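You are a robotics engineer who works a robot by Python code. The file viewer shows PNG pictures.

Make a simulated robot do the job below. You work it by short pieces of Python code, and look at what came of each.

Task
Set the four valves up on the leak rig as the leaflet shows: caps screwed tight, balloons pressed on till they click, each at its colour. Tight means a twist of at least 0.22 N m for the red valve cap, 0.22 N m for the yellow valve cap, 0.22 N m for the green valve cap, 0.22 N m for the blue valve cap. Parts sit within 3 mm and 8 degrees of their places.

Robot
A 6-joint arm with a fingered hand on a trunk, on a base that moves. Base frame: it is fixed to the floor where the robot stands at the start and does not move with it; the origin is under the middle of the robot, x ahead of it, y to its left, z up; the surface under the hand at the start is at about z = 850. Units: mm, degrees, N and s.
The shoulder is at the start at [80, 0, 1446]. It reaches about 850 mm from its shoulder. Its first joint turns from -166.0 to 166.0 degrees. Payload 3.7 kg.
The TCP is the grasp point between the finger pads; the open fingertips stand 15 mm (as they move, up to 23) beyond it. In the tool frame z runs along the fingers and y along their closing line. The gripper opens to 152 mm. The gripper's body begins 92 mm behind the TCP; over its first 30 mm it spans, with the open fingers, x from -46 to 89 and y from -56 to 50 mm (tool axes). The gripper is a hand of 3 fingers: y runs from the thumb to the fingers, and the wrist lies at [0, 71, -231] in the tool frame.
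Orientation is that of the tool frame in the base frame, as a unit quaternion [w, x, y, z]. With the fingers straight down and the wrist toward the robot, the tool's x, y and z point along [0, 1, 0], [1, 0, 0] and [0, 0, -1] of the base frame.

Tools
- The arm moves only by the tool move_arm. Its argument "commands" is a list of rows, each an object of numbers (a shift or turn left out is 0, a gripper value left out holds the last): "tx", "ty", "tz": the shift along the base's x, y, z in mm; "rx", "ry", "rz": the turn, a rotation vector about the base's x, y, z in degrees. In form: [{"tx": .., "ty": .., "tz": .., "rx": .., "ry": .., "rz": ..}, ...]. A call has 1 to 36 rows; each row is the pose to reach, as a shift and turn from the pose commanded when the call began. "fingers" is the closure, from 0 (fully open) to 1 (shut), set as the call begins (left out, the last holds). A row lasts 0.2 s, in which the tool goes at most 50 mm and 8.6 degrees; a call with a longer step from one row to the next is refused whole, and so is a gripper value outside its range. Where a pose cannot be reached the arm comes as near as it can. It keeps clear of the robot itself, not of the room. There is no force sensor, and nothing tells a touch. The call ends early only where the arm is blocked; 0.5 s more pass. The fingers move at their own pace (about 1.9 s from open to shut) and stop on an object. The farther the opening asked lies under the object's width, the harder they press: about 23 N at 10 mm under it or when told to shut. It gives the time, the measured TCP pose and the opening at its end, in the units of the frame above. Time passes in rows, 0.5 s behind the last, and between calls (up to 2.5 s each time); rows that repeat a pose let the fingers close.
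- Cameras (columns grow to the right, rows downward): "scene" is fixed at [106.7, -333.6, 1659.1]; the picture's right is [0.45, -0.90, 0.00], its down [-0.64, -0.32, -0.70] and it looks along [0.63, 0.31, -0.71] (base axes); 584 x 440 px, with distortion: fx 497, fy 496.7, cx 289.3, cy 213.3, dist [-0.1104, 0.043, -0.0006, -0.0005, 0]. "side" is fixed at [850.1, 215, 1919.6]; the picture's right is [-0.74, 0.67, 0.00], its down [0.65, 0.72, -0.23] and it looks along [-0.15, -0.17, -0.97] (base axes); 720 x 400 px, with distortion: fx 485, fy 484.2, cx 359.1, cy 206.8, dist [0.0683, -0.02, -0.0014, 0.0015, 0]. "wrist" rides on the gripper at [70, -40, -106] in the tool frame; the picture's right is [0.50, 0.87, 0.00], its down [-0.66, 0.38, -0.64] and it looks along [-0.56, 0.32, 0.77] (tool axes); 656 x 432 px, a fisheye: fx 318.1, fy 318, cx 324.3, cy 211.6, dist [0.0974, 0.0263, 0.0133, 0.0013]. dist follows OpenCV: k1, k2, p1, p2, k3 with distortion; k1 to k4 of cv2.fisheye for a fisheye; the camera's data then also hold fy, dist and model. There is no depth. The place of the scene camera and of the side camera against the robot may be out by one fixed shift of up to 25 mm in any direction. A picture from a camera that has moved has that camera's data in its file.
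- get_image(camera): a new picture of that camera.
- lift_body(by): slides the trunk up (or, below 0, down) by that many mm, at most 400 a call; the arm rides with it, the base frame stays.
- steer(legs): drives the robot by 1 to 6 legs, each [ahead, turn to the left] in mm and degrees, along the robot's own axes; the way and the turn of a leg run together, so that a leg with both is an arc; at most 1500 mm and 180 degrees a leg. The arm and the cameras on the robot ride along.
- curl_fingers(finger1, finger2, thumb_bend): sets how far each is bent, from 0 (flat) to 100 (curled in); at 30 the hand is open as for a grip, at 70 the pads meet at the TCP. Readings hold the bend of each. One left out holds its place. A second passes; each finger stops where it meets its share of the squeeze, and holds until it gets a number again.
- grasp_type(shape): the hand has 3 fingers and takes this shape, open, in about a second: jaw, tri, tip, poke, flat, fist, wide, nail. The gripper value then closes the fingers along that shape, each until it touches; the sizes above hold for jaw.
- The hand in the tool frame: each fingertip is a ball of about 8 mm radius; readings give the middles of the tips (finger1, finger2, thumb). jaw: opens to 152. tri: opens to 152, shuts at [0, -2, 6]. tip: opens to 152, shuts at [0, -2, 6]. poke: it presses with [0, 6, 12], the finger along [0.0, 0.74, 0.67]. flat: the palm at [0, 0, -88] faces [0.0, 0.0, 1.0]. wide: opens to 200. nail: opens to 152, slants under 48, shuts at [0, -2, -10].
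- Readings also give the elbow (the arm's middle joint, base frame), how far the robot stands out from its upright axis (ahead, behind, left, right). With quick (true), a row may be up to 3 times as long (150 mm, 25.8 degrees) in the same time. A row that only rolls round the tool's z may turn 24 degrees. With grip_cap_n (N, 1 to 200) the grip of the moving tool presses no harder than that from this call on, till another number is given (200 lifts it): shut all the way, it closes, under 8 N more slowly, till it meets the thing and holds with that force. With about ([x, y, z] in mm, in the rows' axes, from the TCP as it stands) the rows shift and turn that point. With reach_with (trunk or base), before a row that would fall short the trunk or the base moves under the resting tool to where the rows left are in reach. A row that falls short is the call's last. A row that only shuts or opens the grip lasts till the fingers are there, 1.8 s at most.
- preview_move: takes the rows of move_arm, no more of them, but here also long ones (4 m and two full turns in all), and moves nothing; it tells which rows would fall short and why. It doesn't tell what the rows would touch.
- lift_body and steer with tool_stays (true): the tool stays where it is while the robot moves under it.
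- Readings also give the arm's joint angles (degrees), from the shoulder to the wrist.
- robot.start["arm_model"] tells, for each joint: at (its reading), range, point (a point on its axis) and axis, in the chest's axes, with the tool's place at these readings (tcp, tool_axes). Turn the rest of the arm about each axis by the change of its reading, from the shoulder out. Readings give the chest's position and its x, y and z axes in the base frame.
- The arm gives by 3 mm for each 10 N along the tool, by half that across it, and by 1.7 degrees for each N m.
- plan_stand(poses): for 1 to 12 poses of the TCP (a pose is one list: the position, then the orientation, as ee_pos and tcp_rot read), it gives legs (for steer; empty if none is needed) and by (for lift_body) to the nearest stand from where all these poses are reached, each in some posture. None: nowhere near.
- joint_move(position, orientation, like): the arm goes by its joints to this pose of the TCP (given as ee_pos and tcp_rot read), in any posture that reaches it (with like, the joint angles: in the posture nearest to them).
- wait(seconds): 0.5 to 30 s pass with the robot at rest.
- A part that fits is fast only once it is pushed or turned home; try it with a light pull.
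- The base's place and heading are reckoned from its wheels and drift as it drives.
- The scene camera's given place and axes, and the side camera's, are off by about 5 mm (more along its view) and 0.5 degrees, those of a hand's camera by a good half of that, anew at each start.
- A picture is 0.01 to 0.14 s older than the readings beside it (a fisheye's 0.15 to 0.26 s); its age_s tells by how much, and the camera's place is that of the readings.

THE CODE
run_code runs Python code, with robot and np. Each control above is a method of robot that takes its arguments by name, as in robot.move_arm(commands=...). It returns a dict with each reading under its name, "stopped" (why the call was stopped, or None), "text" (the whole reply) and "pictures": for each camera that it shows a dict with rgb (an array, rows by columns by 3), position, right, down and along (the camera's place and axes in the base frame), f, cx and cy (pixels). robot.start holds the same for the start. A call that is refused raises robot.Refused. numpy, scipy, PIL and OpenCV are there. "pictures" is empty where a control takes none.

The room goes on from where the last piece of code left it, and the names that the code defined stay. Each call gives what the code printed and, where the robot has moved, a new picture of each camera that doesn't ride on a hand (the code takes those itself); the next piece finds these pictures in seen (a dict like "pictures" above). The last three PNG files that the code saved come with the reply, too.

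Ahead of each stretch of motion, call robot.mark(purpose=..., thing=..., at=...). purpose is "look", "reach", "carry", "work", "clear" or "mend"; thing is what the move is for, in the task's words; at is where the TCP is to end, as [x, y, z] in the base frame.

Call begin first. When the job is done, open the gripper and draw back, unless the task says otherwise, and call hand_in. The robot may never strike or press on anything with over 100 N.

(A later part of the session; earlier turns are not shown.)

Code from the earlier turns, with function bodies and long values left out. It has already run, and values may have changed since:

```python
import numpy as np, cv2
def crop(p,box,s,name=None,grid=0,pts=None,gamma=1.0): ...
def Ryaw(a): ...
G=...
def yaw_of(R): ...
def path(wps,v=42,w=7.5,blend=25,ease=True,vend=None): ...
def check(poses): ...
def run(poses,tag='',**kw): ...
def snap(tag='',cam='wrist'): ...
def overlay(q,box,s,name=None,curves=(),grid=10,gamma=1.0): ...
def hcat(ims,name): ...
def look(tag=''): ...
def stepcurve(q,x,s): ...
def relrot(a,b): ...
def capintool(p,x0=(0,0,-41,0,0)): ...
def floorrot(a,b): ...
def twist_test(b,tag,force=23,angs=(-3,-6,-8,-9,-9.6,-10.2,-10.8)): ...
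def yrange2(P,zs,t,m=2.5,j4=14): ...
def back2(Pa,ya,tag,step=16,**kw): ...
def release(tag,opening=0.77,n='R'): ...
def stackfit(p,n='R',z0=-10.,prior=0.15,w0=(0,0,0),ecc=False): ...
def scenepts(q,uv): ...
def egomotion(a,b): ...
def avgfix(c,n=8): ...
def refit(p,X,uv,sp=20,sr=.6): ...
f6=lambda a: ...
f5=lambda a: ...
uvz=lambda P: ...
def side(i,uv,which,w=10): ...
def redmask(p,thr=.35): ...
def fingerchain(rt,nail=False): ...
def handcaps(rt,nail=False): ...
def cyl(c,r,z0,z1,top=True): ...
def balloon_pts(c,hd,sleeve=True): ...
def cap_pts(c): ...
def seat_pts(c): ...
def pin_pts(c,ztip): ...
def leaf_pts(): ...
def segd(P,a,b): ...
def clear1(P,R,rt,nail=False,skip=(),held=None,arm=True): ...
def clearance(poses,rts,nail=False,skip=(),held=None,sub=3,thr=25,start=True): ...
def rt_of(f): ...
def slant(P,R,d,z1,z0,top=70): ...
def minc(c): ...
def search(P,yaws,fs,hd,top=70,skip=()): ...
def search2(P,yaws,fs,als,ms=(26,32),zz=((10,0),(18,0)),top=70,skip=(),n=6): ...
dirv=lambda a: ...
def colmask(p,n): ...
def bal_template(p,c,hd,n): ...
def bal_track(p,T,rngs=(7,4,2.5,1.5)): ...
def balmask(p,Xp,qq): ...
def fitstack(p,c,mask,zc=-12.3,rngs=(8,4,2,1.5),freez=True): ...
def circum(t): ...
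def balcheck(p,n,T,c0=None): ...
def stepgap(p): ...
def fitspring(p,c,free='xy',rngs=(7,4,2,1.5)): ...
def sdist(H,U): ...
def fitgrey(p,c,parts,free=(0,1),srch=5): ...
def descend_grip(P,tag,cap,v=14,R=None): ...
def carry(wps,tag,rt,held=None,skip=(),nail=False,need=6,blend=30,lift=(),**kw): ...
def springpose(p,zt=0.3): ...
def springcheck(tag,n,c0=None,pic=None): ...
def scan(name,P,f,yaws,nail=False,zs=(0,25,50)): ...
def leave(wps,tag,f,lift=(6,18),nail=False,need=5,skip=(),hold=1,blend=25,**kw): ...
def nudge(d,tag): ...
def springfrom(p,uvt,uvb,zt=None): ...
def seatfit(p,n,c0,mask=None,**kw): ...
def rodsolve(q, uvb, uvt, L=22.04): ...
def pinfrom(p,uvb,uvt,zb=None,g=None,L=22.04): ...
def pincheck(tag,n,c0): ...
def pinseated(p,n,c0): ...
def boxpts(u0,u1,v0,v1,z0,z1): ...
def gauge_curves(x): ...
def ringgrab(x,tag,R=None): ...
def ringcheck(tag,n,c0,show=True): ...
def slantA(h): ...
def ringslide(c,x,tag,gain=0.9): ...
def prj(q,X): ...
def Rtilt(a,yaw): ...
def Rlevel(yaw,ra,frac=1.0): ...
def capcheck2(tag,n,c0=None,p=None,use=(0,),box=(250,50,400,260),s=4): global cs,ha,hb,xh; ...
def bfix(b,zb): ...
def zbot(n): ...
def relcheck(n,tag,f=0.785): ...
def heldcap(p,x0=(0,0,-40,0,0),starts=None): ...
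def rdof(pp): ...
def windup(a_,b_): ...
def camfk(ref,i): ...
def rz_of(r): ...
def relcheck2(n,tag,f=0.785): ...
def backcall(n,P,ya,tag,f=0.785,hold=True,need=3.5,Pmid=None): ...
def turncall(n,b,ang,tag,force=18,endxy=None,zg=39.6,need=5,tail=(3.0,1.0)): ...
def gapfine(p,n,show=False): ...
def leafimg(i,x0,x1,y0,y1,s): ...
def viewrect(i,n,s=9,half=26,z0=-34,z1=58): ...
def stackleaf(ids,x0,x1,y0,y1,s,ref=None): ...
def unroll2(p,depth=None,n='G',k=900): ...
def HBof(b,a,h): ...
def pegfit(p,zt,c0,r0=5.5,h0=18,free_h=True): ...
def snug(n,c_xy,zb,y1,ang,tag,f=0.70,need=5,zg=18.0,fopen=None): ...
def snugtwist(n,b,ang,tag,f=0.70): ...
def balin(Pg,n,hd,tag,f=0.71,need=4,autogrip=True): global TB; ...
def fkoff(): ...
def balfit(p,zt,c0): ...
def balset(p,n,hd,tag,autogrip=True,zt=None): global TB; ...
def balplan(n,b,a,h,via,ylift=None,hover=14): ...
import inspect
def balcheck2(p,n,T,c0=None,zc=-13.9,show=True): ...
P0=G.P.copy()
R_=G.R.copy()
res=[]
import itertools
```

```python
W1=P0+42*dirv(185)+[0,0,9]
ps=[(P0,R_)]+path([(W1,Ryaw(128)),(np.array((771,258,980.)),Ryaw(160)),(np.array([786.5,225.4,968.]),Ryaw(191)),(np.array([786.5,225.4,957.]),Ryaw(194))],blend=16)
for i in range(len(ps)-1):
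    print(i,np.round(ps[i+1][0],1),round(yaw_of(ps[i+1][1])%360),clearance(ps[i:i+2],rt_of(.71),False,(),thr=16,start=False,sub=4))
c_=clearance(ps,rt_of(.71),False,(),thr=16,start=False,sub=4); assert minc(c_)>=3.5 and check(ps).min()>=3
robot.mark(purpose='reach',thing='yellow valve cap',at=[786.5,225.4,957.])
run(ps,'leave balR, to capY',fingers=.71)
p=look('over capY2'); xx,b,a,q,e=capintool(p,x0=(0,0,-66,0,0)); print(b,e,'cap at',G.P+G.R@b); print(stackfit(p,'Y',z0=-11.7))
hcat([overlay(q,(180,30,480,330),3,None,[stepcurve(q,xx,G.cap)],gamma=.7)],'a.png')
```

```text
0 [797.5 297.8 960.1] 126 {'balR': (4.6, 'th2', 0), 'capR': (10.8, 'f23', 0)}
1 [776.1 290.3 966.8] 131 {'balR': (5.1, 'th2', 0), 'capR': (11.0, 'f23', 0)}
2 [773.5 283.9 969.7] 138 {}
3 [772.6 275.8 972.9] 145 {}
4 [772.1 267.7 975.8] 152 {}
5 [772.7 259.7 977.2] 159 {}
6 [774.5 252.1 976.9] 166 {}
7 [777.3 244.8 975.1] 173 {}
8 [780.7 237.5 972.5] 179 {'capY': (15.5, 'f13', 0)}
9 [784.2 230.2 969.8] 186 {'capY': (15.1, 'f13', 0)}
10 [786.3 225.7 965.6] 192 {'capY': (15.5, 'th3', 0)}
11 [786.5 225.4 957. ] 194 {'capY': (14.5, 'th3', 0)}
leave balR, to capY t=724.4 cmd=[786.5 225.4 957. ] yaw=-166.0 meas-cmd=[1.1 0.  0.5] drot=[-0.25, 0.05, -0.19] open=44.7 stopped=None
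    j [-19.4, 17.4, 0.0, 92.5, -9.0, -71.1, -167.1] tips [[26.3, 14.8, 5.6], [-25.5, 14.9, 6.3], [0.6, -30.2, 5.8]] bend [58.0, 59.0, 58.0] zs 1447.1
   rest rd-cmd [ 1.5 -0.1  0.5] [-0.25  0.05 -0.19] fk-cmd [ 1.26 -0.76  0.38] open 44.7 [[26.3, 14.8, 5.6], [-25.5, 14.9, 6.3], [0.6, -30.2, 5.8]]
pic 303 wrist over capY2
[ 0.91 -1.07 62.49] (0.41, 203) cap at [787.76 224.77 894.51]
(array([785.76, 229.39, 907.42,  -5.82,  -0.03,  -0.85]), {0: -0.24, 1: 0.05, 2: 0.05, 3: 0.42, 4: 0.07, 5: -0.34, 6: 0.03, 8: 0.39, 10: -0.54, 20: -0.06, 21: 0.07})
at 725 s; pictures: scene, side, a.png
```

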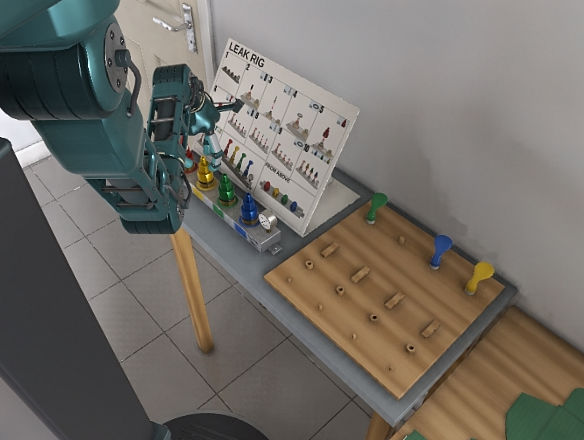

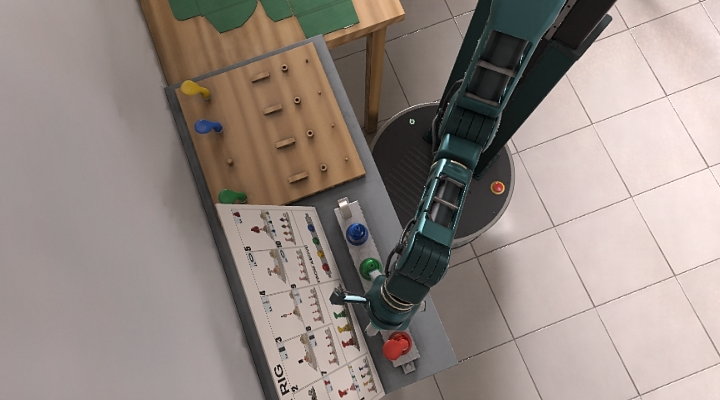

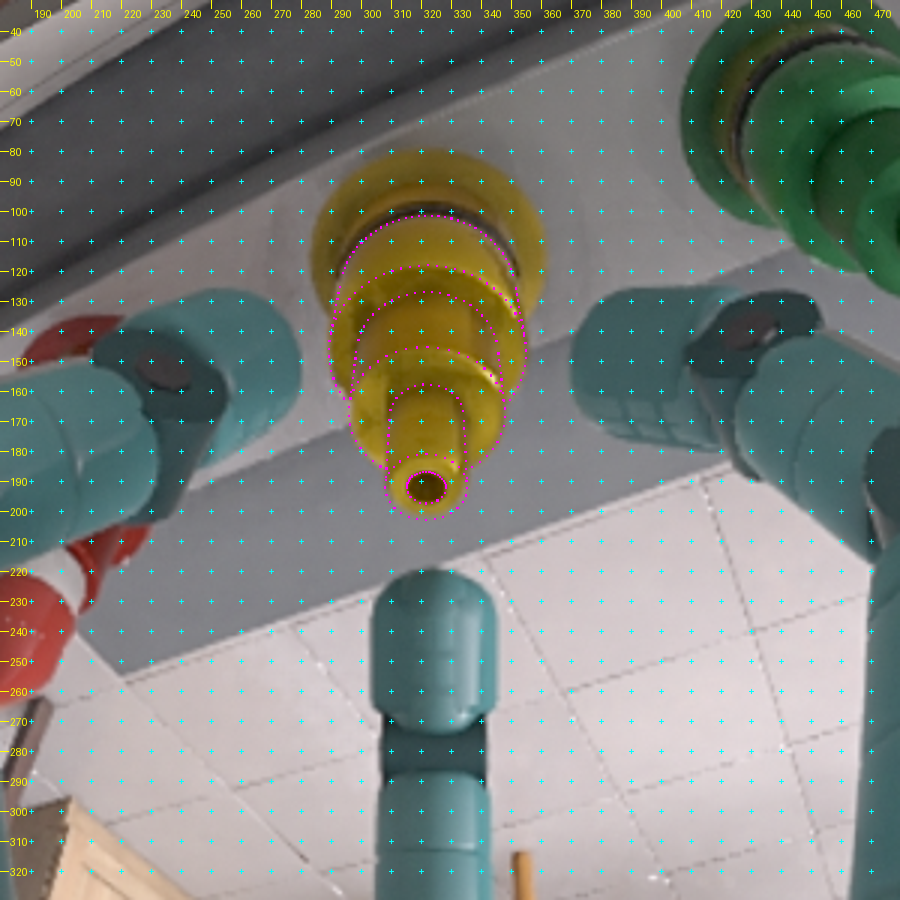

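```python
bb=(b+bfix(b,892))/2; cxy=(G.P+G.R@bb)[:2]; print(bb,cxy)
P=np.r_[(cxy+[786.5,225.4])/2,933.3]
robot.mark(purpose='work',thing='yellow valve cap: screw it tight',at=[float(v) for v in np.round(P,1)])
rows=[(np.r_[P[:2],944.],Ryaw(194)),(np.r_[P[:2],936.],Ryaw(194)),(P,Ryaw(194))]
print(clearance(rows,rt_of(.785),False,('capY','seatY'),thr=16))
run(rows,'Y13 down',fingers=.785); p=snap('Y13 down'); xx,b,a,q,e=capintool(p); print(b,e,G.P+G.R@b)
b=(b+bfix(b,892))/2
assert np.hypot(*b[:2])<3.2
p,b3=turncall('Y',b,-60,'Y13',force=23,endxy=(787.3,226.5),tail=(3.0,1.2,.6))
def strokes(n,k0,cnt,P,Pm,ya,ang,endxy,zb,z0,dz=-0.15,stop=0.5):
    global p,b
    for i in range(cnt):
        z=z0+dz*i; tag='%s%d'%(n,k0+i)
        p,b=backcall(n,(P[0],P[1],z),ya,tag,Pmid=(Pm[0],Pm[1],z)); b=(b+bfix(b,zb+dz*i))/2
        assert np.hypot(*b[:2])<4
        p,b3=turncall(n,b,-ang,tag,force=23,endxy=endxy,tail=(3.0,1.2,.6))
        if rz_of(G.last)[1]>=stop: print('STOP: resistance'); break
strokes('Y',14,4,(786.5,225.4),(786.9,226.3),194,60,(787.3,226.5),891.7,933.3,dz=-0.1)
hcat([crop(p,(230,70,420,320),3,gamma=.7)],'a.png')
```

```text
[ 0.39 -0.77 63.54] [787.34 225.21]
{}
Y13 down t=726.0 cmd=[786.9 225.3 933.3] yaw=-166.0 meas-cmd=[ 0.5 -1.4 -0.3] drot=[-0.25, 0.05, -0.19] open=32.6 stopped=None
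    j [-19.2, 16.8, 0.0, 88.2, -9.3, -66.2, -166.4] tips [[17.7, 9.1, 4.7], [-18.8, 10.8, 4.2], [0.0, -21.2, 5.3]] bend [64.0, 64.0, 62.0] zs 1447.1
pic 304 wrist Y13 down
[ 0.31 -0.22 38.69] (0.31, 166) [787.21 225.06 894.61]
Y13 t=728.7 cmd=[787.2 226.3 932.8] yaw=134.0 meas-cmd=[ 1.8 -1.1  0.6] drot=[0.04, 0.51, 0.31] open=19.2 stopped=None
    j [-25.7, 26.4, 0.0, 72.9, -38.8, -90.6, -104.6] tips [[15.4, 8.3, 6.5], [-16.3, 8.7, 6.2], [-0.7, -16.9, 5.8]] bend [65.0, 65.0, 65.0] zs 1446.7
pic 305 wrist Y13
   turned 775 cap in tool [ 1.14 -0.21 38.94] (0.26, 139) seat [786.6  226.41 905.53] depth -11.69 band [-18.55, -11.35, 7.2] heading lag (np.float64(0.31), np.float64(0.35)) {'balR': (7.5, 'f21', 9)}
Y14 back t=731.0 cmd=[786.5 225.4 933.3] yaw=-166.0 meas-cmd=[ 2.4 -0.9 -0.2] drot=[-0.3, -0.2, -0.03] open=32.3 stopped=None
    j [-19.3, 16.7, 0.0, 88.1, -9.4, -65.8, -166.4] tips [[22.0, 11.5, 7.0], [-21.8, 11.3, 5.8], [0.2, -24.9, 5.8]] bend [61.0, 62.0, 61.0] zs 1446.7
pic 306 wrist Y14 back
   cap in tool [ 0.38  0.41 37.84] (0.31, 178) cap at [786.2 224.9 895.5] {'balR': (5.3, 'f21', 0)}
Y14 t=733.9 cmd=[787.6 225.6 932.8] yaw=134.0 meas-cmd=[-0.5 -0.2  1.8] drot=[0.23, 0.34, -0.21] open=16.0 stopped=None
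    j [-25.6, 26.4, 0.0, 73.0, -38.7, -90.7, -104.1] tips [[16.3, 9.6, 6.7], [-15.6, 9.4, 6.3], [-0.3, -17.1, 6.5]] bend [65.0, 65.0, 66.0] zs 1446.8
pic 307 wrist Y14
   turned 835 cap in tool [ 1.4  -0.93 39.25] (0.34, 142) seat [787.53 225.28 905.41] depth -11.92 band [-18.5, -11.55, 6.95] heading lag (np.float64(-0.21), np.float64(-0.17)) {'balR': (7.5, 'f21', 9)}
Y15 back t=736.2 cmd=[786.5 225.4 933.2] yaw=-166.0 meas-cmd=[ 1.3 -2.1  0.5] drot=[-0.23, -0.11, -0.03] open=32.3 stopped=None
    j [-19.2, 16.7, 0.0, 88.1, -9.1, -65.8, -166.6] tips [[21.8, 12.3, 6.2], [-21.0, 11.5, 5.5], [-0.2, -25.0, 6.4]] bend [61.0, 61.0, 61.0] zs 1446.4
pic 308 wrist Y15 back
   cap in tool [ 0.06  0.02 38.3 ] (0.35, 185) cap at [786.5 225.3 894.9] {'balR': (5.2, 'f21', 0)}
Y15 t=739.0 cmd=[787.1 225.6 932.7] yaw=134.0 meas-cmd=[0.5 1.2 1.2] drot=[0.53, 0.83, 0.05] open=16.9 stopped=None
    j [-25.5, 26.3, 0.0, 73.2, -38.4, -90.7, -104.7] tips [[15.3, 9.4, 7.6], [-14.8, 8.8, 7.3], [0.2, -16.8, 5.3]] bend [65.0, 65.0, 65.0] zs 1446.3
pic 309 wrist Y15
   turned 895 cap in tool [ 0.57 -0.55 39.34] (0.34, 139) seat [787.   226.27 905.62] depth -12.26 band [-18.3, -11.9, 6.4] heading lag (np.float64(0.05), np.float64(0.24)) {'balR': (8.0, 'f21', 9)}
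Y16 back t=741.3 cmd=[786.5 225.4 933.1] yaw=-166.0 meas-cmd=[1.3 1.2 0.7] drot=[-0.3, -0.2, 0.06] open=33.3 stopped=None
    j [-19.4, 16.8, 0.0, 88.2, -9.5, -66.0, -166.4] tips [[22.3, 12.9, 6.1], [-21.2, 12.4, 6.4], [-0.3, -25.4, 6.1]] bend [61.0, 61.0, 61.0] zs 1446.4
pic 310 wrist Y16 back
   cap in tool [ 0.56  0.93 39.62] (0.27, 175) cap at [785.7 224.6 893.5] {'balR': (5.7, 'f21', 0)}
Y16 t=744.2 cmd=[788.2 225.6 932.6] yaw=134.0 meas-cmd=[-0.2 -1.6 -0.1] drot=[0.45, 0.43, -0.1] open=19.6 stopped=None
    j [-25.4, 26.3, 0.0, 73.0, -38.5, -90.5, -104.3] tips [[14.7, 9.4, 6.4], [-16.8, 9.5, 6.1], [-0.5, -16.9, 5.6]] bend [65.0, 65.0, 64.0] zs 1446.9
pic 311 wrist Y16
   turned 955 cap in tool [ 0.    0.14 38.95] (0.36, 138) seat [787.62 227.41 906.33] depth -12.43 band [-18.6, -12.0, 6.6] heading lag (np.float64(-0.1), np.float64(-0.06)) {'balR': (7.1, 'f21', 9)}
Y17 back t=746.5 cmd=[786.5 225.4 933. ] yaw=-166.0 meas-cmd=[ 1.7  0.4 -0.6] drot=[-0.18, 0.14, -0.03] open=32.5 stopped=None
    j [-19.1, 17.0, 0.0, 87.8, -9.0, -65.9, -166.5] tips [[21.0, 12.3, 6.0], [-22.3, 12.3, 5.6], [0.4, -24.7, 5.9]] bend [61.0, 61.0, 62.0] zs 1446.6
pic 312 wrist Y17 back
   cap in tool [ 1.03  0.85 38.93] (0.33, 184) cap at [785.9 224.2 894.1] {'balR': (4.8, 'f21', 0)}
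Y17 t=749.4 cmd=[788.5 226.1 932.6] yaw=134.0 meas-cmd=[ 1.4 -0.9 -0. ] drot=[0.1, 0.66, 0.05] open=15.2 stopped=None
    j [-25.5, 26.7, 0.0, 72.4, -38.6, -90.4, -104.4] tips [[16.0, 9.1, 6.3], [-15.7, 8.0, 6.5], [0.3, -15.2, 6.8]] bend [64.0, 65.0, 66.0] zs 1447.2
pic 313 wrist Y17
   turned 1015 cap in tool [ 2.53  0.46 39.67] (0.38, 133) seat [786.16 226.83 906.01] depth -13.14 band [-18.85, -12.6, 6.25] heading lag (np.float64(0.05), np.float64(0.16)) {'balR': (6.6, 'f21', 9)}
at 749 s; pictures: scene, side, a.png
```

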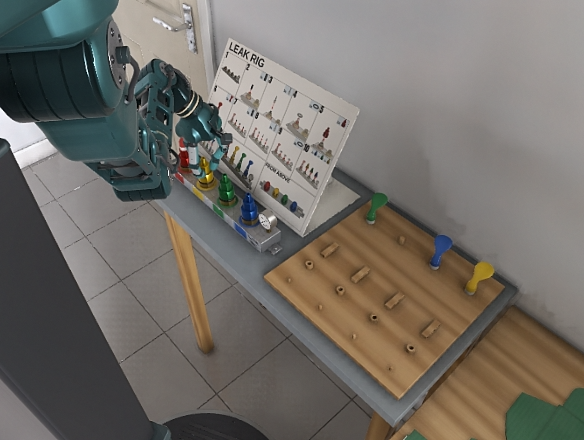

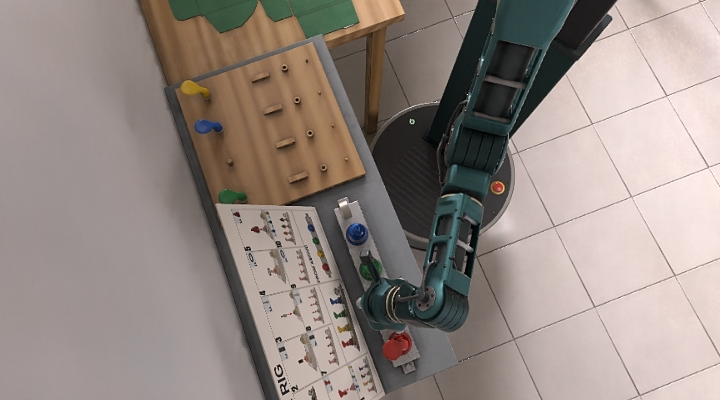

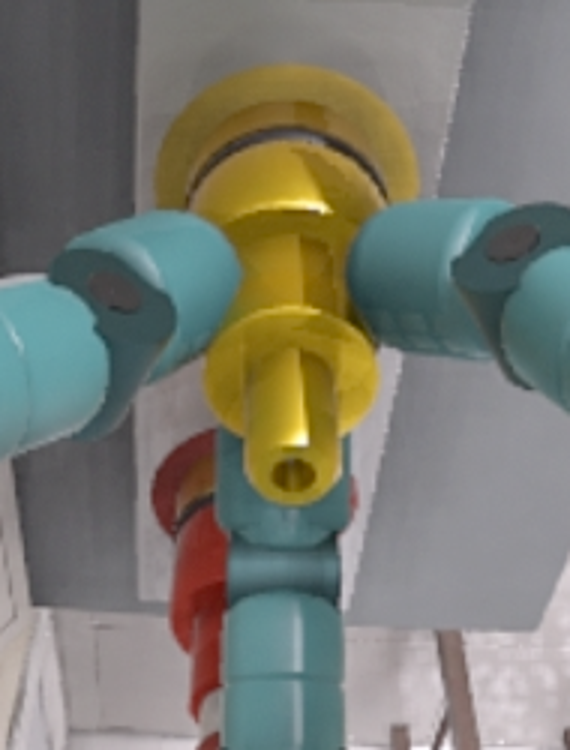

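```python
strokes('Y',18,3,(786.5,225.4),(786.9,226.3),194,60,(787.3,226.5),891.2,933.0,dz=-0.05)
print(gapfine(p,'Y'), G.hist['Y'][-4:], G.hist['R'][-6:], G.hist['B'][-6:])
hcat([crop(p,(230,70,420,320),3,gamma=.7)],'a.png')
```

```text
Y18 back t=751.7 cmd=[786.5 225.4 933. ] yaw=-166.0 meas-cmd=[ 1.7 -1.6 -1.3] drot=[-0.39, -0.13, 0.06] open=33.4 stopped=None
    j [-19.2, 16.8, 0.0, 88.1, -9.2, -65.8, -166.6] tips [[21.2, 11.3, 6.1], [-21.6, 13.1, 5.8], [0.4, -24.8, 5.2]] bend [61.0, 61.0, 61.0] zs 1446.1
pic 314 wrist Y18 back
   cap in tool [ 0.02  0.74 39.14] (0.25, 179) cap at [785.8 225.2 893.9] {'balR': (4.3, 'f21', 0)}
Y18 t=755.0 cmd=[787.7 225.7 932.6] yaw=134.0 meas-cmd=[-0.2 -0.6  0.2] drot=[-0.07, 0.47, -0.06] open=19.0 stopped=None
    j [-25.7, 26.3, 0.0, 72.9, -38.9, -90.6, -104.3] tips [[14.7, 9.0, 6.2], [-17.1, 10.2, 5.9], [-0.4, -17.4, 6.1]] bend [65.0, 64.0, 65.0] zs 1446.8
pic 315 wrist Y18
   turned 1075 cap in tool [ 0.03 -0.4  38.58] (0.36, 134) seat [788.39 227.16 906.78] depth -13.13 band [-18.25, -12.5, 5.75] heading lag (np.float64(-0.06), np.float64(0.11)) {'balR': (7.4, 'f21', 9)}
Y19 back t=757.3 cmd=[786.5 225.4 933. ] yaw=-166.0 meas-cmd=[ 1.4 -0.8 -0.4] drot=[-0.16, -0.02, 0.13] open=32.6 stopped=None
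    j [-19.1, 16.7, 0.0, 88.1, -9.1, -65.8, -166.6] tips [[20.8, 11.7, 6.0], [-22.5, 12.7, 6.9], [-0.3, -25.2, 5.5]] bend [61.0, 61.0, 62.0] zs 1445.2
pic 316 wrist Y19 back
   cap in tool [-0.12 -0.06 38.88] (0.31, 188) cap at [786.5 225.5 894.1] {'balR': (5.1, 'f21', 0)}
Y19 t=760.3 cmd=[787.  225.9 932.5] yaw=134.0 meas-cmd=[ 0.1 -1.3  0.4] drot=[0.04, 0.51, -0.06] open=17.8 stopped=None
    j [-25.6, 26.2, 0.0, 73.0, -38.8, -90.7, -104.2] tips [[15.1, 8.6, 7.2], [-16.0, 9.4, 6.7], [-0.4, -16.8, 6.5]] bend [65.0, 64.0, 65.0] zs 1447.2
pic 317 wrist Y19
   turned 1135 cap in tool [-0.71 -0.09 39.29] (0.38, 134) seat [787.47 227.87 906.71] depth -13.65 band [-18.7, -12.95, 5.75] heading lag (np.float64(-0.06), np.float64(-0.11)) {'balR': (8.0, 'f21', 9)}
Y20 back t=762.6 cmd=[786.5 225.4 932.9] yaw=-166.0 meas-cmd=[ 3.5 -1.7  0. ] drot=[-0.02, 0.16, -0.03] open=33.4 stopped=None
    j [-19.0, 16.9, 0.0, 87.8, -8.8, -65.8, -166.7] tips [[21.0, 12.0, 6.1], [-20.2, 11.1, 5.8], [0.3, -25.7, 6.5]] bend [62.0, 62.0, 61.0] zs 1446.6
pic 318 wrist Y20 back
   cap in tool [-0.09  0.54 39.28] (0.32, 177) cap at [786.  225.4 893.6] {'balR': (5.7, 'f21', 0)}
Y20 t=765.6 cmd=[787.4 225.5 932.4] yaw=134.0 meas-cmd=[-0.7 -2.8 -0.2] drot=[-0.11, 0.57, 0.92] open=19.1 stopped=None
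    j [-25.5, 25.9, 0.0, 73.5, -38.7, -90.1, -105.3] tips [[14.1, 7.3, 5.2], [-17.7, 9.7, 7.2], [0.5, -16.2, 5.4]] bend [66.0, 64.0, 65.0] zs 1445.6
pic 319 wrist Y20
   turned 1195 cap in tool [-2.17  0.37 39.44] (0.29, 131) seat [788.62 228.51 906.51] depth -13.77 band [-18.4, -12.95, 5.45] heading lag (np.float64(0.92), np.float64(1.02)) {'balR': (7.8, 'f21', 9)}
STOP: resistance
(np.float64(-13.77), np.float64(-13.29), array([-1.49, -1.94, -1.26, -1.21, -0.26])) [(1015, 313, np.float64(-13.14), np.float64(6.25)), (1075, 315, np.float64(-13.13), np.float64(5.75)), (1135, 317, np.float64(-13.65), np.float64(5.75)), (1195, 319, np.float64(-13.77), np.float64(5.45))] [(882, 280, np.float64(-12.55), np.float64(6.85)), (964, 282, np.float64(-12.96), np.float64(6.5)), (1046, 284, np.float64(-13.21), np.float64(6.05)), (1127, 286, np.float64(-13.48), np.float64(5.9)), (1208, 288, np.float64(-14.1), np.float64(5.6)), (1289, 290, np.float64(-13.88), np.float64(5.85))] [(907, 257, np.float64(-12.81), np.float64(8.8)), (982, 259, np.float64(-12.85), np.float64(8.95)), (1056, 261, np.float64(-13.11), np.float64(8.25)), (1130, 263, np.float64(-13.34), np.float64(8.15)), (1204, 265, np.float64(-13.83), np.float64(8.0)), (1278, 267, np.float64(-13.64), np.float64(8.0))]
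at 766 s; pictures: scene, side, a.png
```

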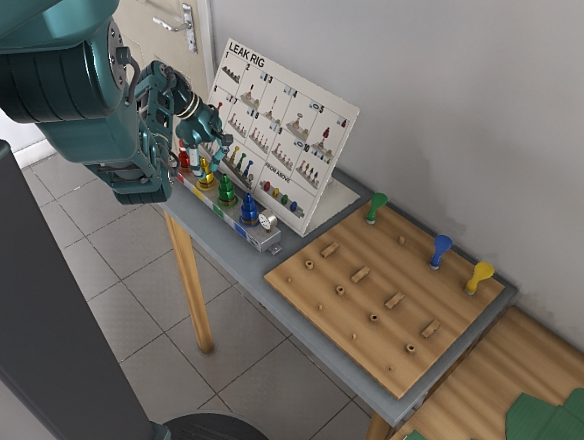

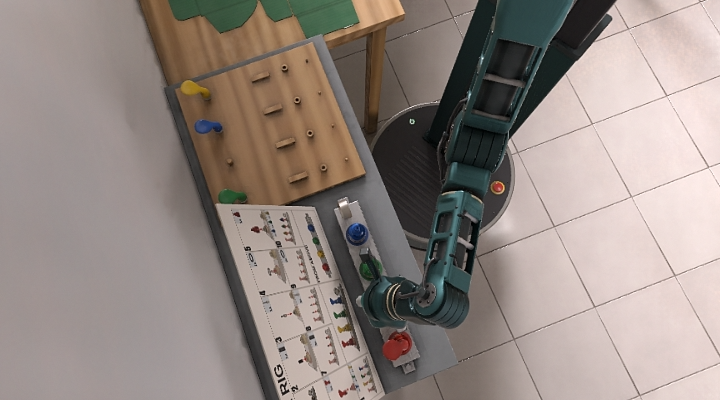

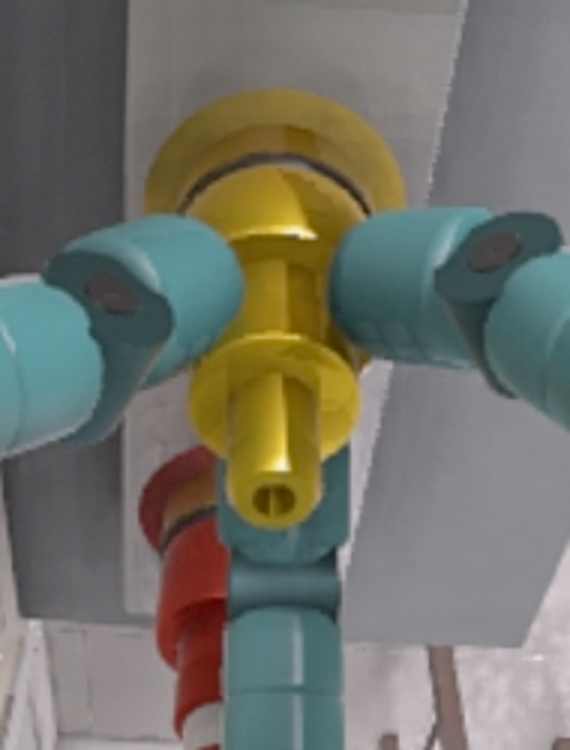

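```python
tw,p=relcheck2('Y','Y20')
print(tw, gapfine(p,'Y'))
hcat([crop(G.pics[p['id']-1] if not isinstance(G.pics,dict) else G.pics[p['id']-1],(230,70,420,320),3,gamma=.7),crop(p,(230,70,420,320),3,gamma=.7)],'a.png')
```

```text
rest rd-cmd [-0.73 -2.75 -0.25] [-0.    0.62  0.92] fk-cmd [ 0.56 -1.88 -1.46] open 19.1 [[14.1, 7.3, 5.2], [-17.7, 9.7, 7.2], [0.5, -16.2, 5.4]]
pic 320 wrist Y20 held
Y20 release t=767.2 cmd=[787.4 225.5 932.4] yaw=134.0 meas-cmd=[ 2.2 -2.1 -0. ] drot=[0.11, 0.04, 0.16] open=34.9 stopped=None
    j [-25.6, 26.2, 0.0, 73.1, -39.0, -90.3, -104.2] tips [[22.4, 12.9, 5.9], [-21.7, 12.6, 6.0], [-0.5, -25.0, 6.4]] bend [61.0, 61.0, 61.0] zs 1446.9
pic 321 wrist Y20 released
   AT REST: cam [-0.03 -0.45 -0.75] | heading lag held (reading,fk) (np.float64(0.92), np.float64(0.97)) released (np.float64(0.16), np.float64(0.1)) | twist by cam 0.44 Nm, by fk 0.51 Nm | depth -13.74 -13.42 band [-18.55, -12.6, 5.95]
0.75 (np.float64(-13.42), np.float64(-16.05), array([ 1.02, -0.73, -2.31, -2.65, -1.29]))
at 767 s; pictures: scene, side, a.png
```

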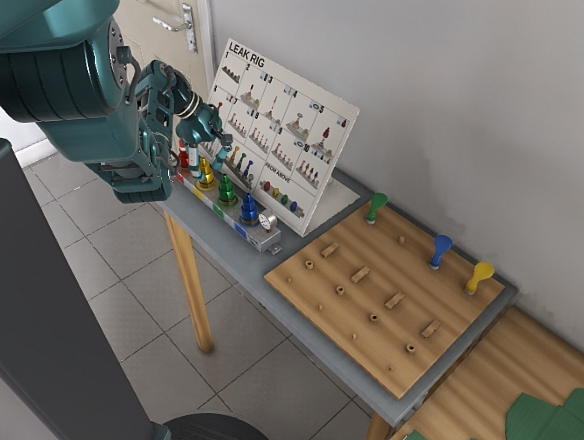

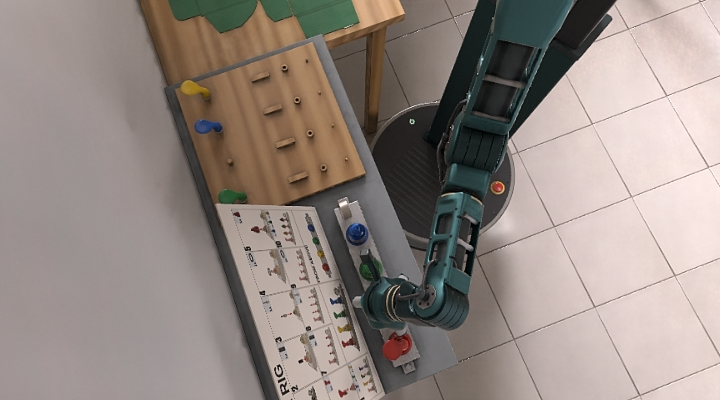

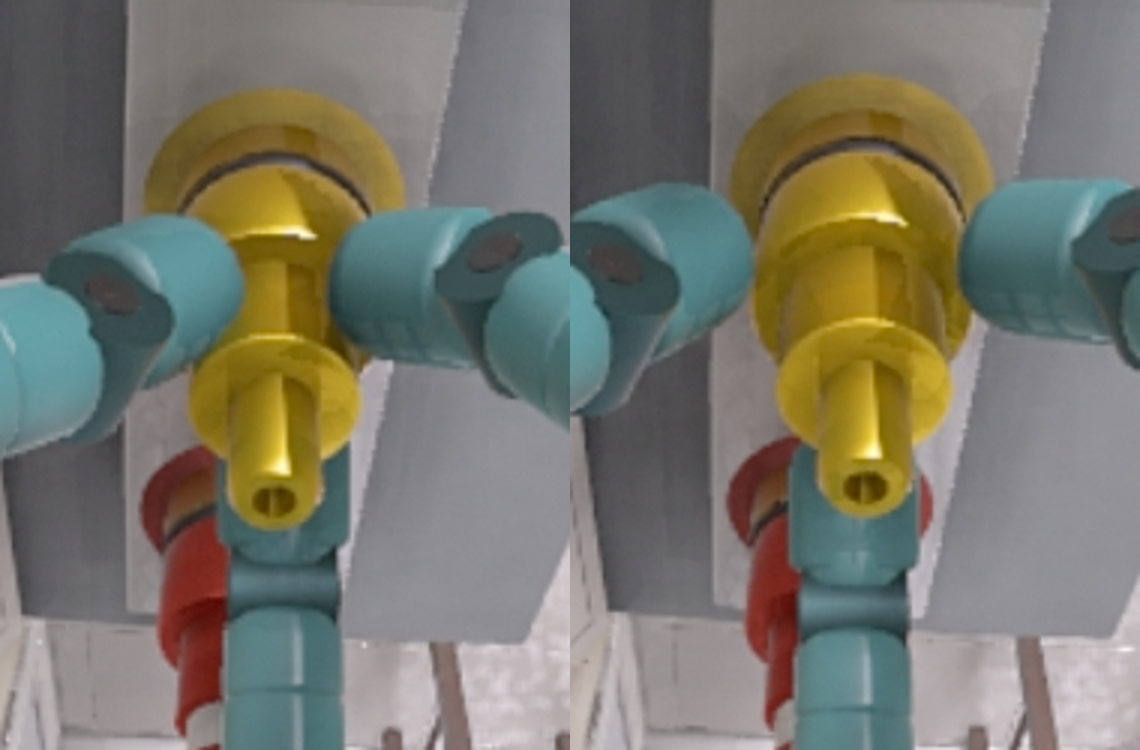

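```python
G.obs['capY']=cap_pts([787.4,225.4,890.3])
P0=G.P.copy(); R_=G.R.copy()
Hg=np.array([757.9,150.4,957.])
pre=[(P0+[-0.4,0,6],Ryaw(138)),(P0+[-0.6,-0.3,18],Ryaw(145))]
G.P,G.R=pre[-1]
ps=pre+path([(np.array([785.5,222,970.]),Ryaw(150)),(np.array([762,162,972.]),Ryaw(182)),(Hg,Ryaw(186))],blend=14)
G.P,G.R=P0,R_
for i in range(len(ps)):
    print(i,np.round(ps[i][0],1),round(yaw_of(ps[i][1])%360),clearance(([(P0,R_)]+ps)[i:i+2],rt_of(.785),False,(),thr=16,start=False,sub=4))
print(check(ps))
```

```text
0 [787.  225.5 938.4] 138 {'capY': (2.8, 'th3', 0), 'balR': (5.5, 'f21', 0)}
1 [786.8 225.2 950.4] 145 {'capY': (2.8, 'th3', 0), 'balR': (8.1, 'f21', 0)}
2 [785.8 222.6 964.4] 149 {'capY': (8.0, 'f23', 0)}
3 [781.1 210.8 970.4] 156 {'capY': (5.9, 'f23', 0)}
4 [775.7 197.1 970.8] 163 {'capY': (6.1, 'f23', 0)}
5 [770.4 183.3 971.3] 171 {'capG': (5.4, 'f13', 0), 'capY': (9.1, 'f23', 0)}
6 [765.  169.6 971.7] 178 {'capG': (3.5, 'f13', 0)}
7 [760.5 157.9 966.5] 183 {'capG': (2.6, 'f13', 0)}
8 [757.9 150.4 957. ] 186 {'capG': (4.7, 'f13', 0)}
[25. 27. 26. 28. 31. 24. 15.  8.  5.]
at 767 s; pictures: none, as the robot has not moved
```

```python
G.P,G.R=pre[-1]
ps=pre+path([(np.array([786.3,224,978.]),Ryaw(150)),(np.array([758.5,152,979.]),Ryaw(183)),(Hg,Ryaw(186))],blend=14)
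G.P,G.R=P0,R_
c_=clearance(ps[1:],rt_of(.785),False,(),thr=16,start=False,sub=4); print(len(ps),c_,check(ps)); assert minc(c_)>=4.5
robot.mark(purpose='reach',thing='green valve cap',at=[757.9,150.4,957.])
run(ps,'leave capY, to capG',fingers=.785)
p=look('over capG2'); xx,b,a,q,e=capintool(p,x0=(0,0,-66,0,0)); print(b,e,'cap at',G.P+G.R@b, G.P+G.R@bfix(b,891.6))
hcat([overlay(q,(180,30,480,330),3,None,[stepcurve(q,xx,G.cap)],gamma=.7)],'a.png')
```

```text
9 {'capY': (8.2, 'th3', 0), 'capG': (9.0, 'th3', 6)} [25. 27. 25. 27. 30. 23. 13.  7.  5.]
leave capY, to capG t=769.5 cmd=[757.9 150.4 957. ] yaw=-174.0 meas-cmd=[ 2.2 -1.9 -1.2] drot=[-0.33, 0.14, -0.25] open=34.0 stopped=None
    j [-11.7, 9.0, 0.0, 104.5, -9.2, -74.8, -167.4] tips [[22.0, 12.0, 5.5], [-21.7, 12.6, 6.0], [-0.5, -25.0, 6.4]] bend [61.0, 61.0, 61.0] zs 1447.1
   rest rd-cmd [ 2.2 -1.9 -1.4] [-0.33  0.14 -0.25] fk-cmd [ 3.29 -1.44  0.  ] open 34.0 [[22.0, 12.0, 5.5], [-21.7, 12.6, 6.0], [-0.5, -25.0, 6.4]]
pic 322 wrist over capG2
[-0.6   0.5  62.16] (0.36, 189) cap at [757.34 150.94 894.84] [756.89 151.56 893.55]
at 770 s; pictures: scene, side, a.png
```

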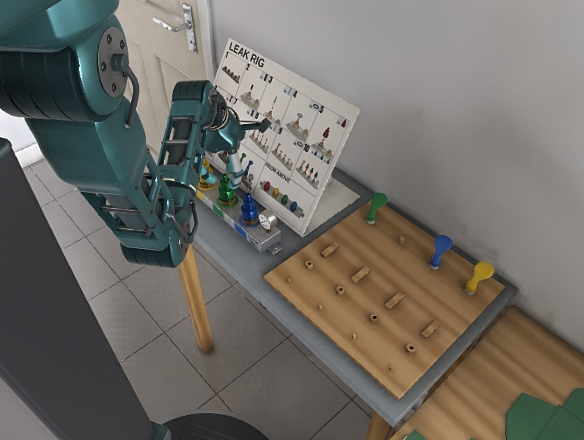

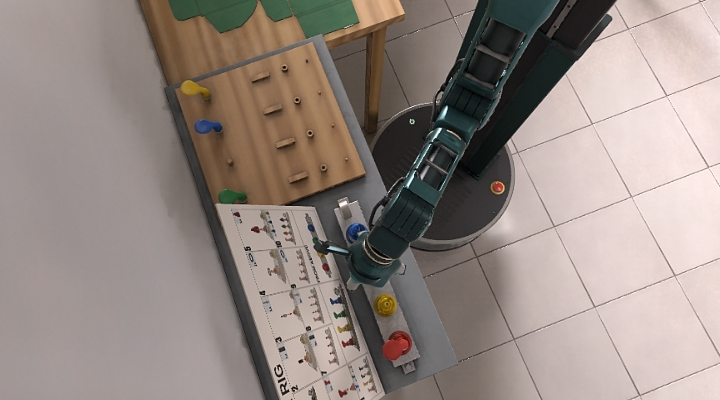

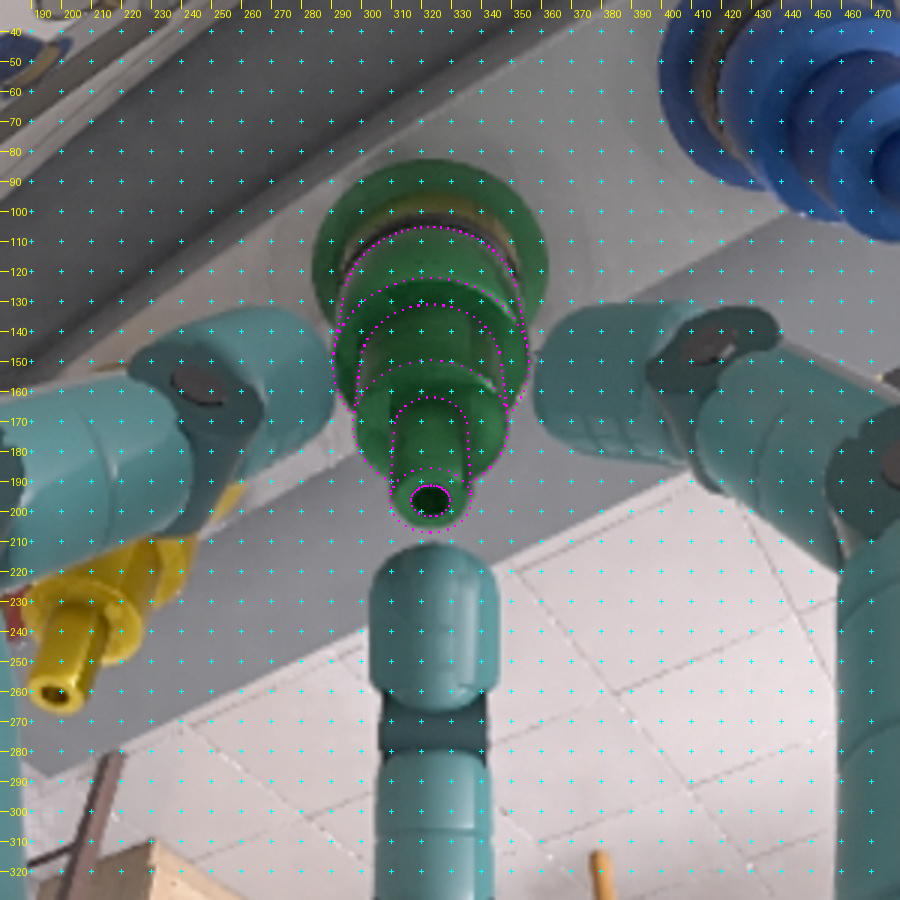

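```python
P=np.array([757.5,150.9,933.3])
robot.mark(purpose='work',thing='green valve cap: screw it tight',at=[float(v) for v in P])
rows=[(np.r_[P[:2],944.],Ryaw(186)),(np.r_[P[:2],936.],Ryaw(186)),(P,Ryaw(186))]
run(rows,'G9 down',fingers=.785); p=snap('G9 down'); xx,b,a,q,e=capintool(p); print(b,e,G.P+G.R@b)
b=(b+bfix(b,891.7))/2
assert np.hypot(*b[:2])<3.2
p,b3=turncall('G',b,-85,'G9',force=23,endxy=(758.6,151.2),tail=(3.0,1.2,.6))
strokes('G',10,4,(757.9,150.4),(758,150.8),186,85,(758.6,151.2),891.5,933.2,dz=-0.1)
hcat([crop(p,(230,70,420,320),3,gamma=.7)],'a.png')
```

```text
G9 down t=770.9 cmd=[757.5 150.9 933.3] yaw=-174.0 meas-cmd=[ 2.8 -0.3 -0.6] drot=[-0.33, 0.14, -0.25] open=34.0 stopped=None
    j [-12.1, 8.2, 0.0, 100.4, -9.8, -70.0, -166.0] tips [[22.0, 12.0, 5.5], [-21.7, 12.6, 6.0], [-0.5, -25.0, 6.4]] bend [61.0, 61.0, 61.0] zs 1447.1
pic 323 wrist G9 down
[ 1.68  0.16 38.72] (0.26, 167) [757.52 149.22 894.58]
G9 t=774.4 cmd=[759.9 151.  932.7] yaw=101.0 meas-cmd=[ 0.8 -1.4  1.6] drot=[0.56, 0.17, 0.02] open=17.7 stopped=None
    j [-18.6, 22.1, 0.0, 80.2, -40.4, -109.1, -86.2] tips [[16.0, 9.6, 6.5], [-15.1, 8.9, 6.7], [-0.5, -17.3, 6.1]] bend [64.0, 65.0, 65.0] zs 1446.7
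pic 324 wrist G9
   turned 764 cap in tool [ 2.   -0.53 38.94] (0.36, 118) seat [759.   151.93 905.57] depth -11.98 band [-18.0, -11.65, 6.35] heading lag (np.float64(0.02), np.float64(0.11)) {}
G10 back t=776.8 cmd=[757.9 150.4 933.2] yaw=-174.0 meas-cmd=[ 3.5 -1.1  0.5] drot=[-0.49, 0.14, 0.0] open=32.7 stopped=None
    j [-11.7, 8.0, 0.0, 100.7, -9.3, -69.9, -166.8] tips [[22.1, 12.0, 6.2], [-21.9, 11.8, 6.6], [-0.2, -24.5, 5.7]] bend [61.0, 61.0, 61.0] zs 1446.5
pic 325 wrist G10 back
   cap in tool [-0.16 -0.19 39.42] (0.33, 166) cap at [758.1 150.6 893.8] {}
G10 t=780.3 cmd=[757.9 150.9 932.6] yaw=101.0 meas-cmd=[ 1.6 -0.   2.2] drot=[0.43, 0.27, -0.22] open=17.8 stopped=None
    j [-18.7, 21.9, 0.0, 80.5, -40.5, -109.4, -86.0] tips [[14.2, 7.7, 7.5], [-16.7, 9.8, 7.2], [-0.1, -17.0, 7.0]] bend [65.0, 64.0, 65.0] zs 1445.8
pic 326 wrist G10
   turned 849 cap in tool [ 0.15 -0.47 38.74] (0.39, 118) seat [758.9  152.22 905.63] depth -12.14 band [-17.7, -11.65, 6.05] heading lag (np.float64(-0.22), np.float64(-0.16)) {}
G11 back t=782.7 cmd=[757.9 150.4 933.1] yaw=-174.0 meas-cmd=[ 2.1 -1.2  0.7] drot=[-0.32, -0.18, -0.09] open=32.5 stopped=None
    j [-11.8, 7.7, 0.0, 100.9, -9.5, -69.6, -166.6] tips [[22.0, 13.0, 5.8], [-22.3, 11.7, 6.1], [-0.8, -24.7, 6.1]] bend [61.0, 61.0, 62.0] zs 1446.4
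pic 327 wrist G11 back
   cap in tool [-0.65 -0.39 39.39] (0.31, 173) cap at [758.2 151.1 893.7] {}
G11 t=786.2 cmd=[757.3 151.  932.5] yaw=101.0 meas-cmd=[ 1.7 -2.1  0.6] drot=[0.48, -0.18, 0.25] open=17.1 stopped=None
    j [-18.8, 21.6, 0.0, 80.8, -40.6, -109.1, -86.2] tips [[13.6, 8.4, 5.5], [-15.4, 8.7, 7.6], [0.0, -18.3, 5.2]] bend [66.0, 64.0, 65.0] zs 1446.4
pic 328 wrist G11
   turned 934 cap in tool [ 0.2  -0.69 38.52] (0.46, 126) seat [759.47 151.95 906.1 ] depth -12.5 band [-17.6, -11.65, 5.95] heading lag (np.float64(0.25), np.float64(0.26)) {}
G12 back t=788.7 cmd=[757.9 150.4 933. ] yaw=-174.0 meas-cmd=[ 1.4 -0.9 -1.1] drot=[-0.32, -0.02, 0.0] open=33.9 stopped=None
    j [-11.8, 7.8, 0.0, 100.6, -9.4, -69.4, -166.6] tips [[22.2, 12.9, 6.2], [-20.6, 12.1, 6.2], [0.5, -25.5, 5.6]] bend [61.0, 62.0, 61.0] zs 1446.4
pic 329 wrist G12 back
   cap in tool [ 0.22 -0.2  38.7 ] (0.34, 177) cap at [758.1 150.2 894.3] {}
G12 t=792.2 cmd=[758.4 151.1 932.4] yaw=101.0 meas-cmd=[ 0.1 -0.6 -1.5] drot=[0.34, 0.03, 0.36] open=20.2 stopped=None
    j [-18.8, 21.9, 0.0, 80.2, -40.6, -108.9, -86.1] tips [[15.5, 8.6, 6.1], [-15.2, 9.9, 5.8], [0.5, -17.8, 5.2]] bend [65.0, 65.0, 64.0] zs 1446.1
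pic 330 wrist G12
   turned 1019 cap in tool [ 0.75 -0.92 38.74] (0.34, 124) seat [758.47 150.94 906.47] depth -13.02 band [-18.2, -12.4, 5.8] heading lag (np.float64(0.36), np.float64(0.31)) {}
G13 back t=794.7 cmd=[757.9 150.4 932.9] yaw=-174.0 meas-cmd=[ 2.  -0.6 -0.2] drot=[-0.39, -0.26, 0.16] open=32.5 stopped=None
    j [-11.8, 7.8, 0.0, 100.8, -9.4, -69.5, -166.7] tips [[21.1, 12.3, 6.8], [-21.4, 12.1, 5.4], [-0.2, -25.0, 5.8]] bend [62.0, 61.0, 62.0] zs 1446.9
pic 331 wrist G13 back
   cap in tool [-0.11  0.01 39.75] (0.29, 163) cap at [757.9 150.5 893.1] {}
G13 t=798.3 cmd=[758.2 150.9 932.3] yaw=101.0 meas-cmd=[ 0.4 -0.7 -0.5] drot=[0.34, 0.03, -0.22] open=17.8 stopped=None
    j [-18.7, 22.0, 0.0, 79.9, -40.5, -109.2, -85.7] tips [[14.9, 9.2, 6.4], [-15.6, 8.8, 7.4], [-0.3, -17.2, 5.6]] bend [65.0, 65.0, 65.0] zs 1446.6
pic 332 wrist G13
   turned 1104 cap in tool [ 0.16 -0.56 39.05] (0.36, 120) seat [758.89 151.7  906.53] depth -13.36 band [-18.05, -12.5, 5.55] heading lag (np.float64(-0.22), np.float64(-0.27)) {}
at 798 s; pictures: scene, side, a.png
```

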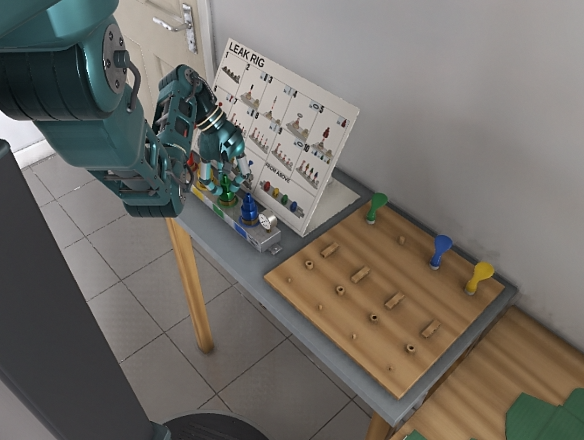

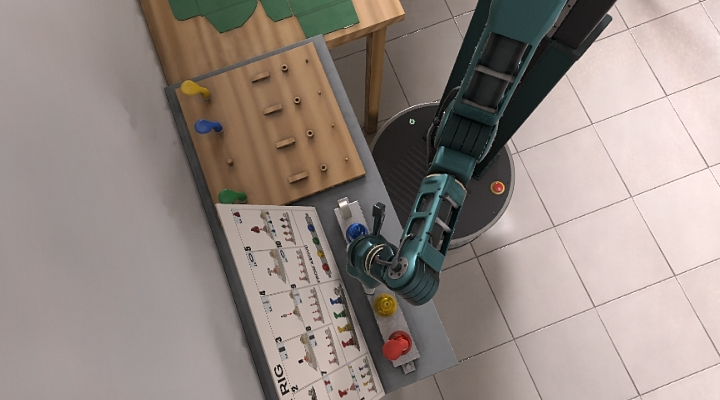

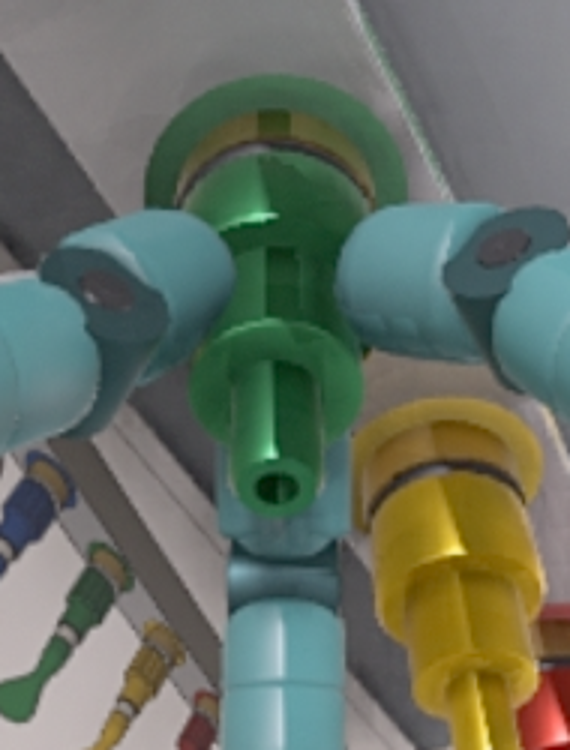

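```python
strokes('G',14,2,(757.9,150.4),(758,150.8),186,85,(758.6,151.2),891.1,932.9,dz=0)
print(G.hist['G'][-4:])
if rz_of(G.last)[1]>=0.5:
    tw,p=relcheck2('G','G last')
hcat([crop(p,(230,70,420,320),3,gamma=.7)],'a.png')
```

```text
G14 back t=800.8 cmd=[757.9 150.4 932.9] yaw=-174.0 meas-cmd=[ 1.4 -0.9  0.4] drot=[-0.31, -0.18, 0.24] open=33.8 stopped=None
    j [-11.7, 7.8, 0.0, 100.8, -9.3, -69.5, -166.8] tips [[22.4, 13.4, 6.4], [-22.1, 12.4, 5.8], [0.3, -25.5, 6.8]] bend [61.0, 61.0, 61.0] zs 1446.7
pic 333 wrist G14 back
   cap in tool [-0.27 -0.26 40.07] (0.3, 171) cap at [758.1 150.7 892.8] {}
G14 t=804.3 cmd=[757.9 151.1 932.3] yaw=101.0 meas-cmd=[ 2.3 -0.2 -0.7] drot=[0.43, 0.27, 0.93] open=18.5 stopped=None
    j [-18.7, 21.9, 0.0, 80.3, -40.5, -108.6, -86.9] tips [[15.4, 8.7, 6.4], [-16.4, 9.0, 6.1], [0.1, -17.5, 5.6]] bend [65.0, 65.0, 65.0] zs 1446.7
pic 334 wrist G14
   turned 1189 cap in tool [ 1.33  0.15 39.44] (0.34, 116) seat [757.64 152.17 906.41] depth -13.72 band [-18.3, -12.75, 5.55] heading lag (np.float64(0.93), np.float64(1.04)) {}
STOP: resistance
[(934, 328, np.float64(-12.5), np.float64(5.95)), (1019, 330, np.float64(-13.02), np.float64(5.8)), (1104, 332, np.float64(-13.36), np.float64(5.55)), (1189, 334, np.float64(-13.72), np.float64(5.55))]
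   rest rd-cmd [ 2.31 -0.26 -0.85] [0.55 0.28 0.82] fk-cmd [ 2.51 -0.99 -0.1 ] open 18.5 [[15.4, 8.7, 6.4], [-16.4, 9.0, 6.1], [0.1, -17.5, 5.6]]
pic 335 wrist G last held
G last release t=806.0 cmd=[757.9 151.1 932.3] yaw=101.0 meas-cmd=[ 1.4 -1.6 -0.9] drot=[0.2, 0.36, -0.22] open=33.0 stopped=None
    j [-18.8, 21.9, 0.0, 79.9, -40.7, -109.2, -85.9] tips [[21.9, 12.5, 5.8], [-21.7, 13.4, 6.1], [0.3, -25.4, 6.4]] bend [61.0, 61.0, 61.0] zs 1446.7
pic 336 wrist G last released
   AT REST: cam [-0.4  -0.02 -0.94] | heading lag held (reading,fk) (np.float64(0.82), np.float64(0.82)) released (np.float64(-0.22), np.float64(-0.05)) | twist by cam 0.55 Nm, by fk 0.51 Nm | depth -13.67 -13.41 band [-18.3, -12.8, 5.5]
at 806 s; pictures: scene, side, a.png
```

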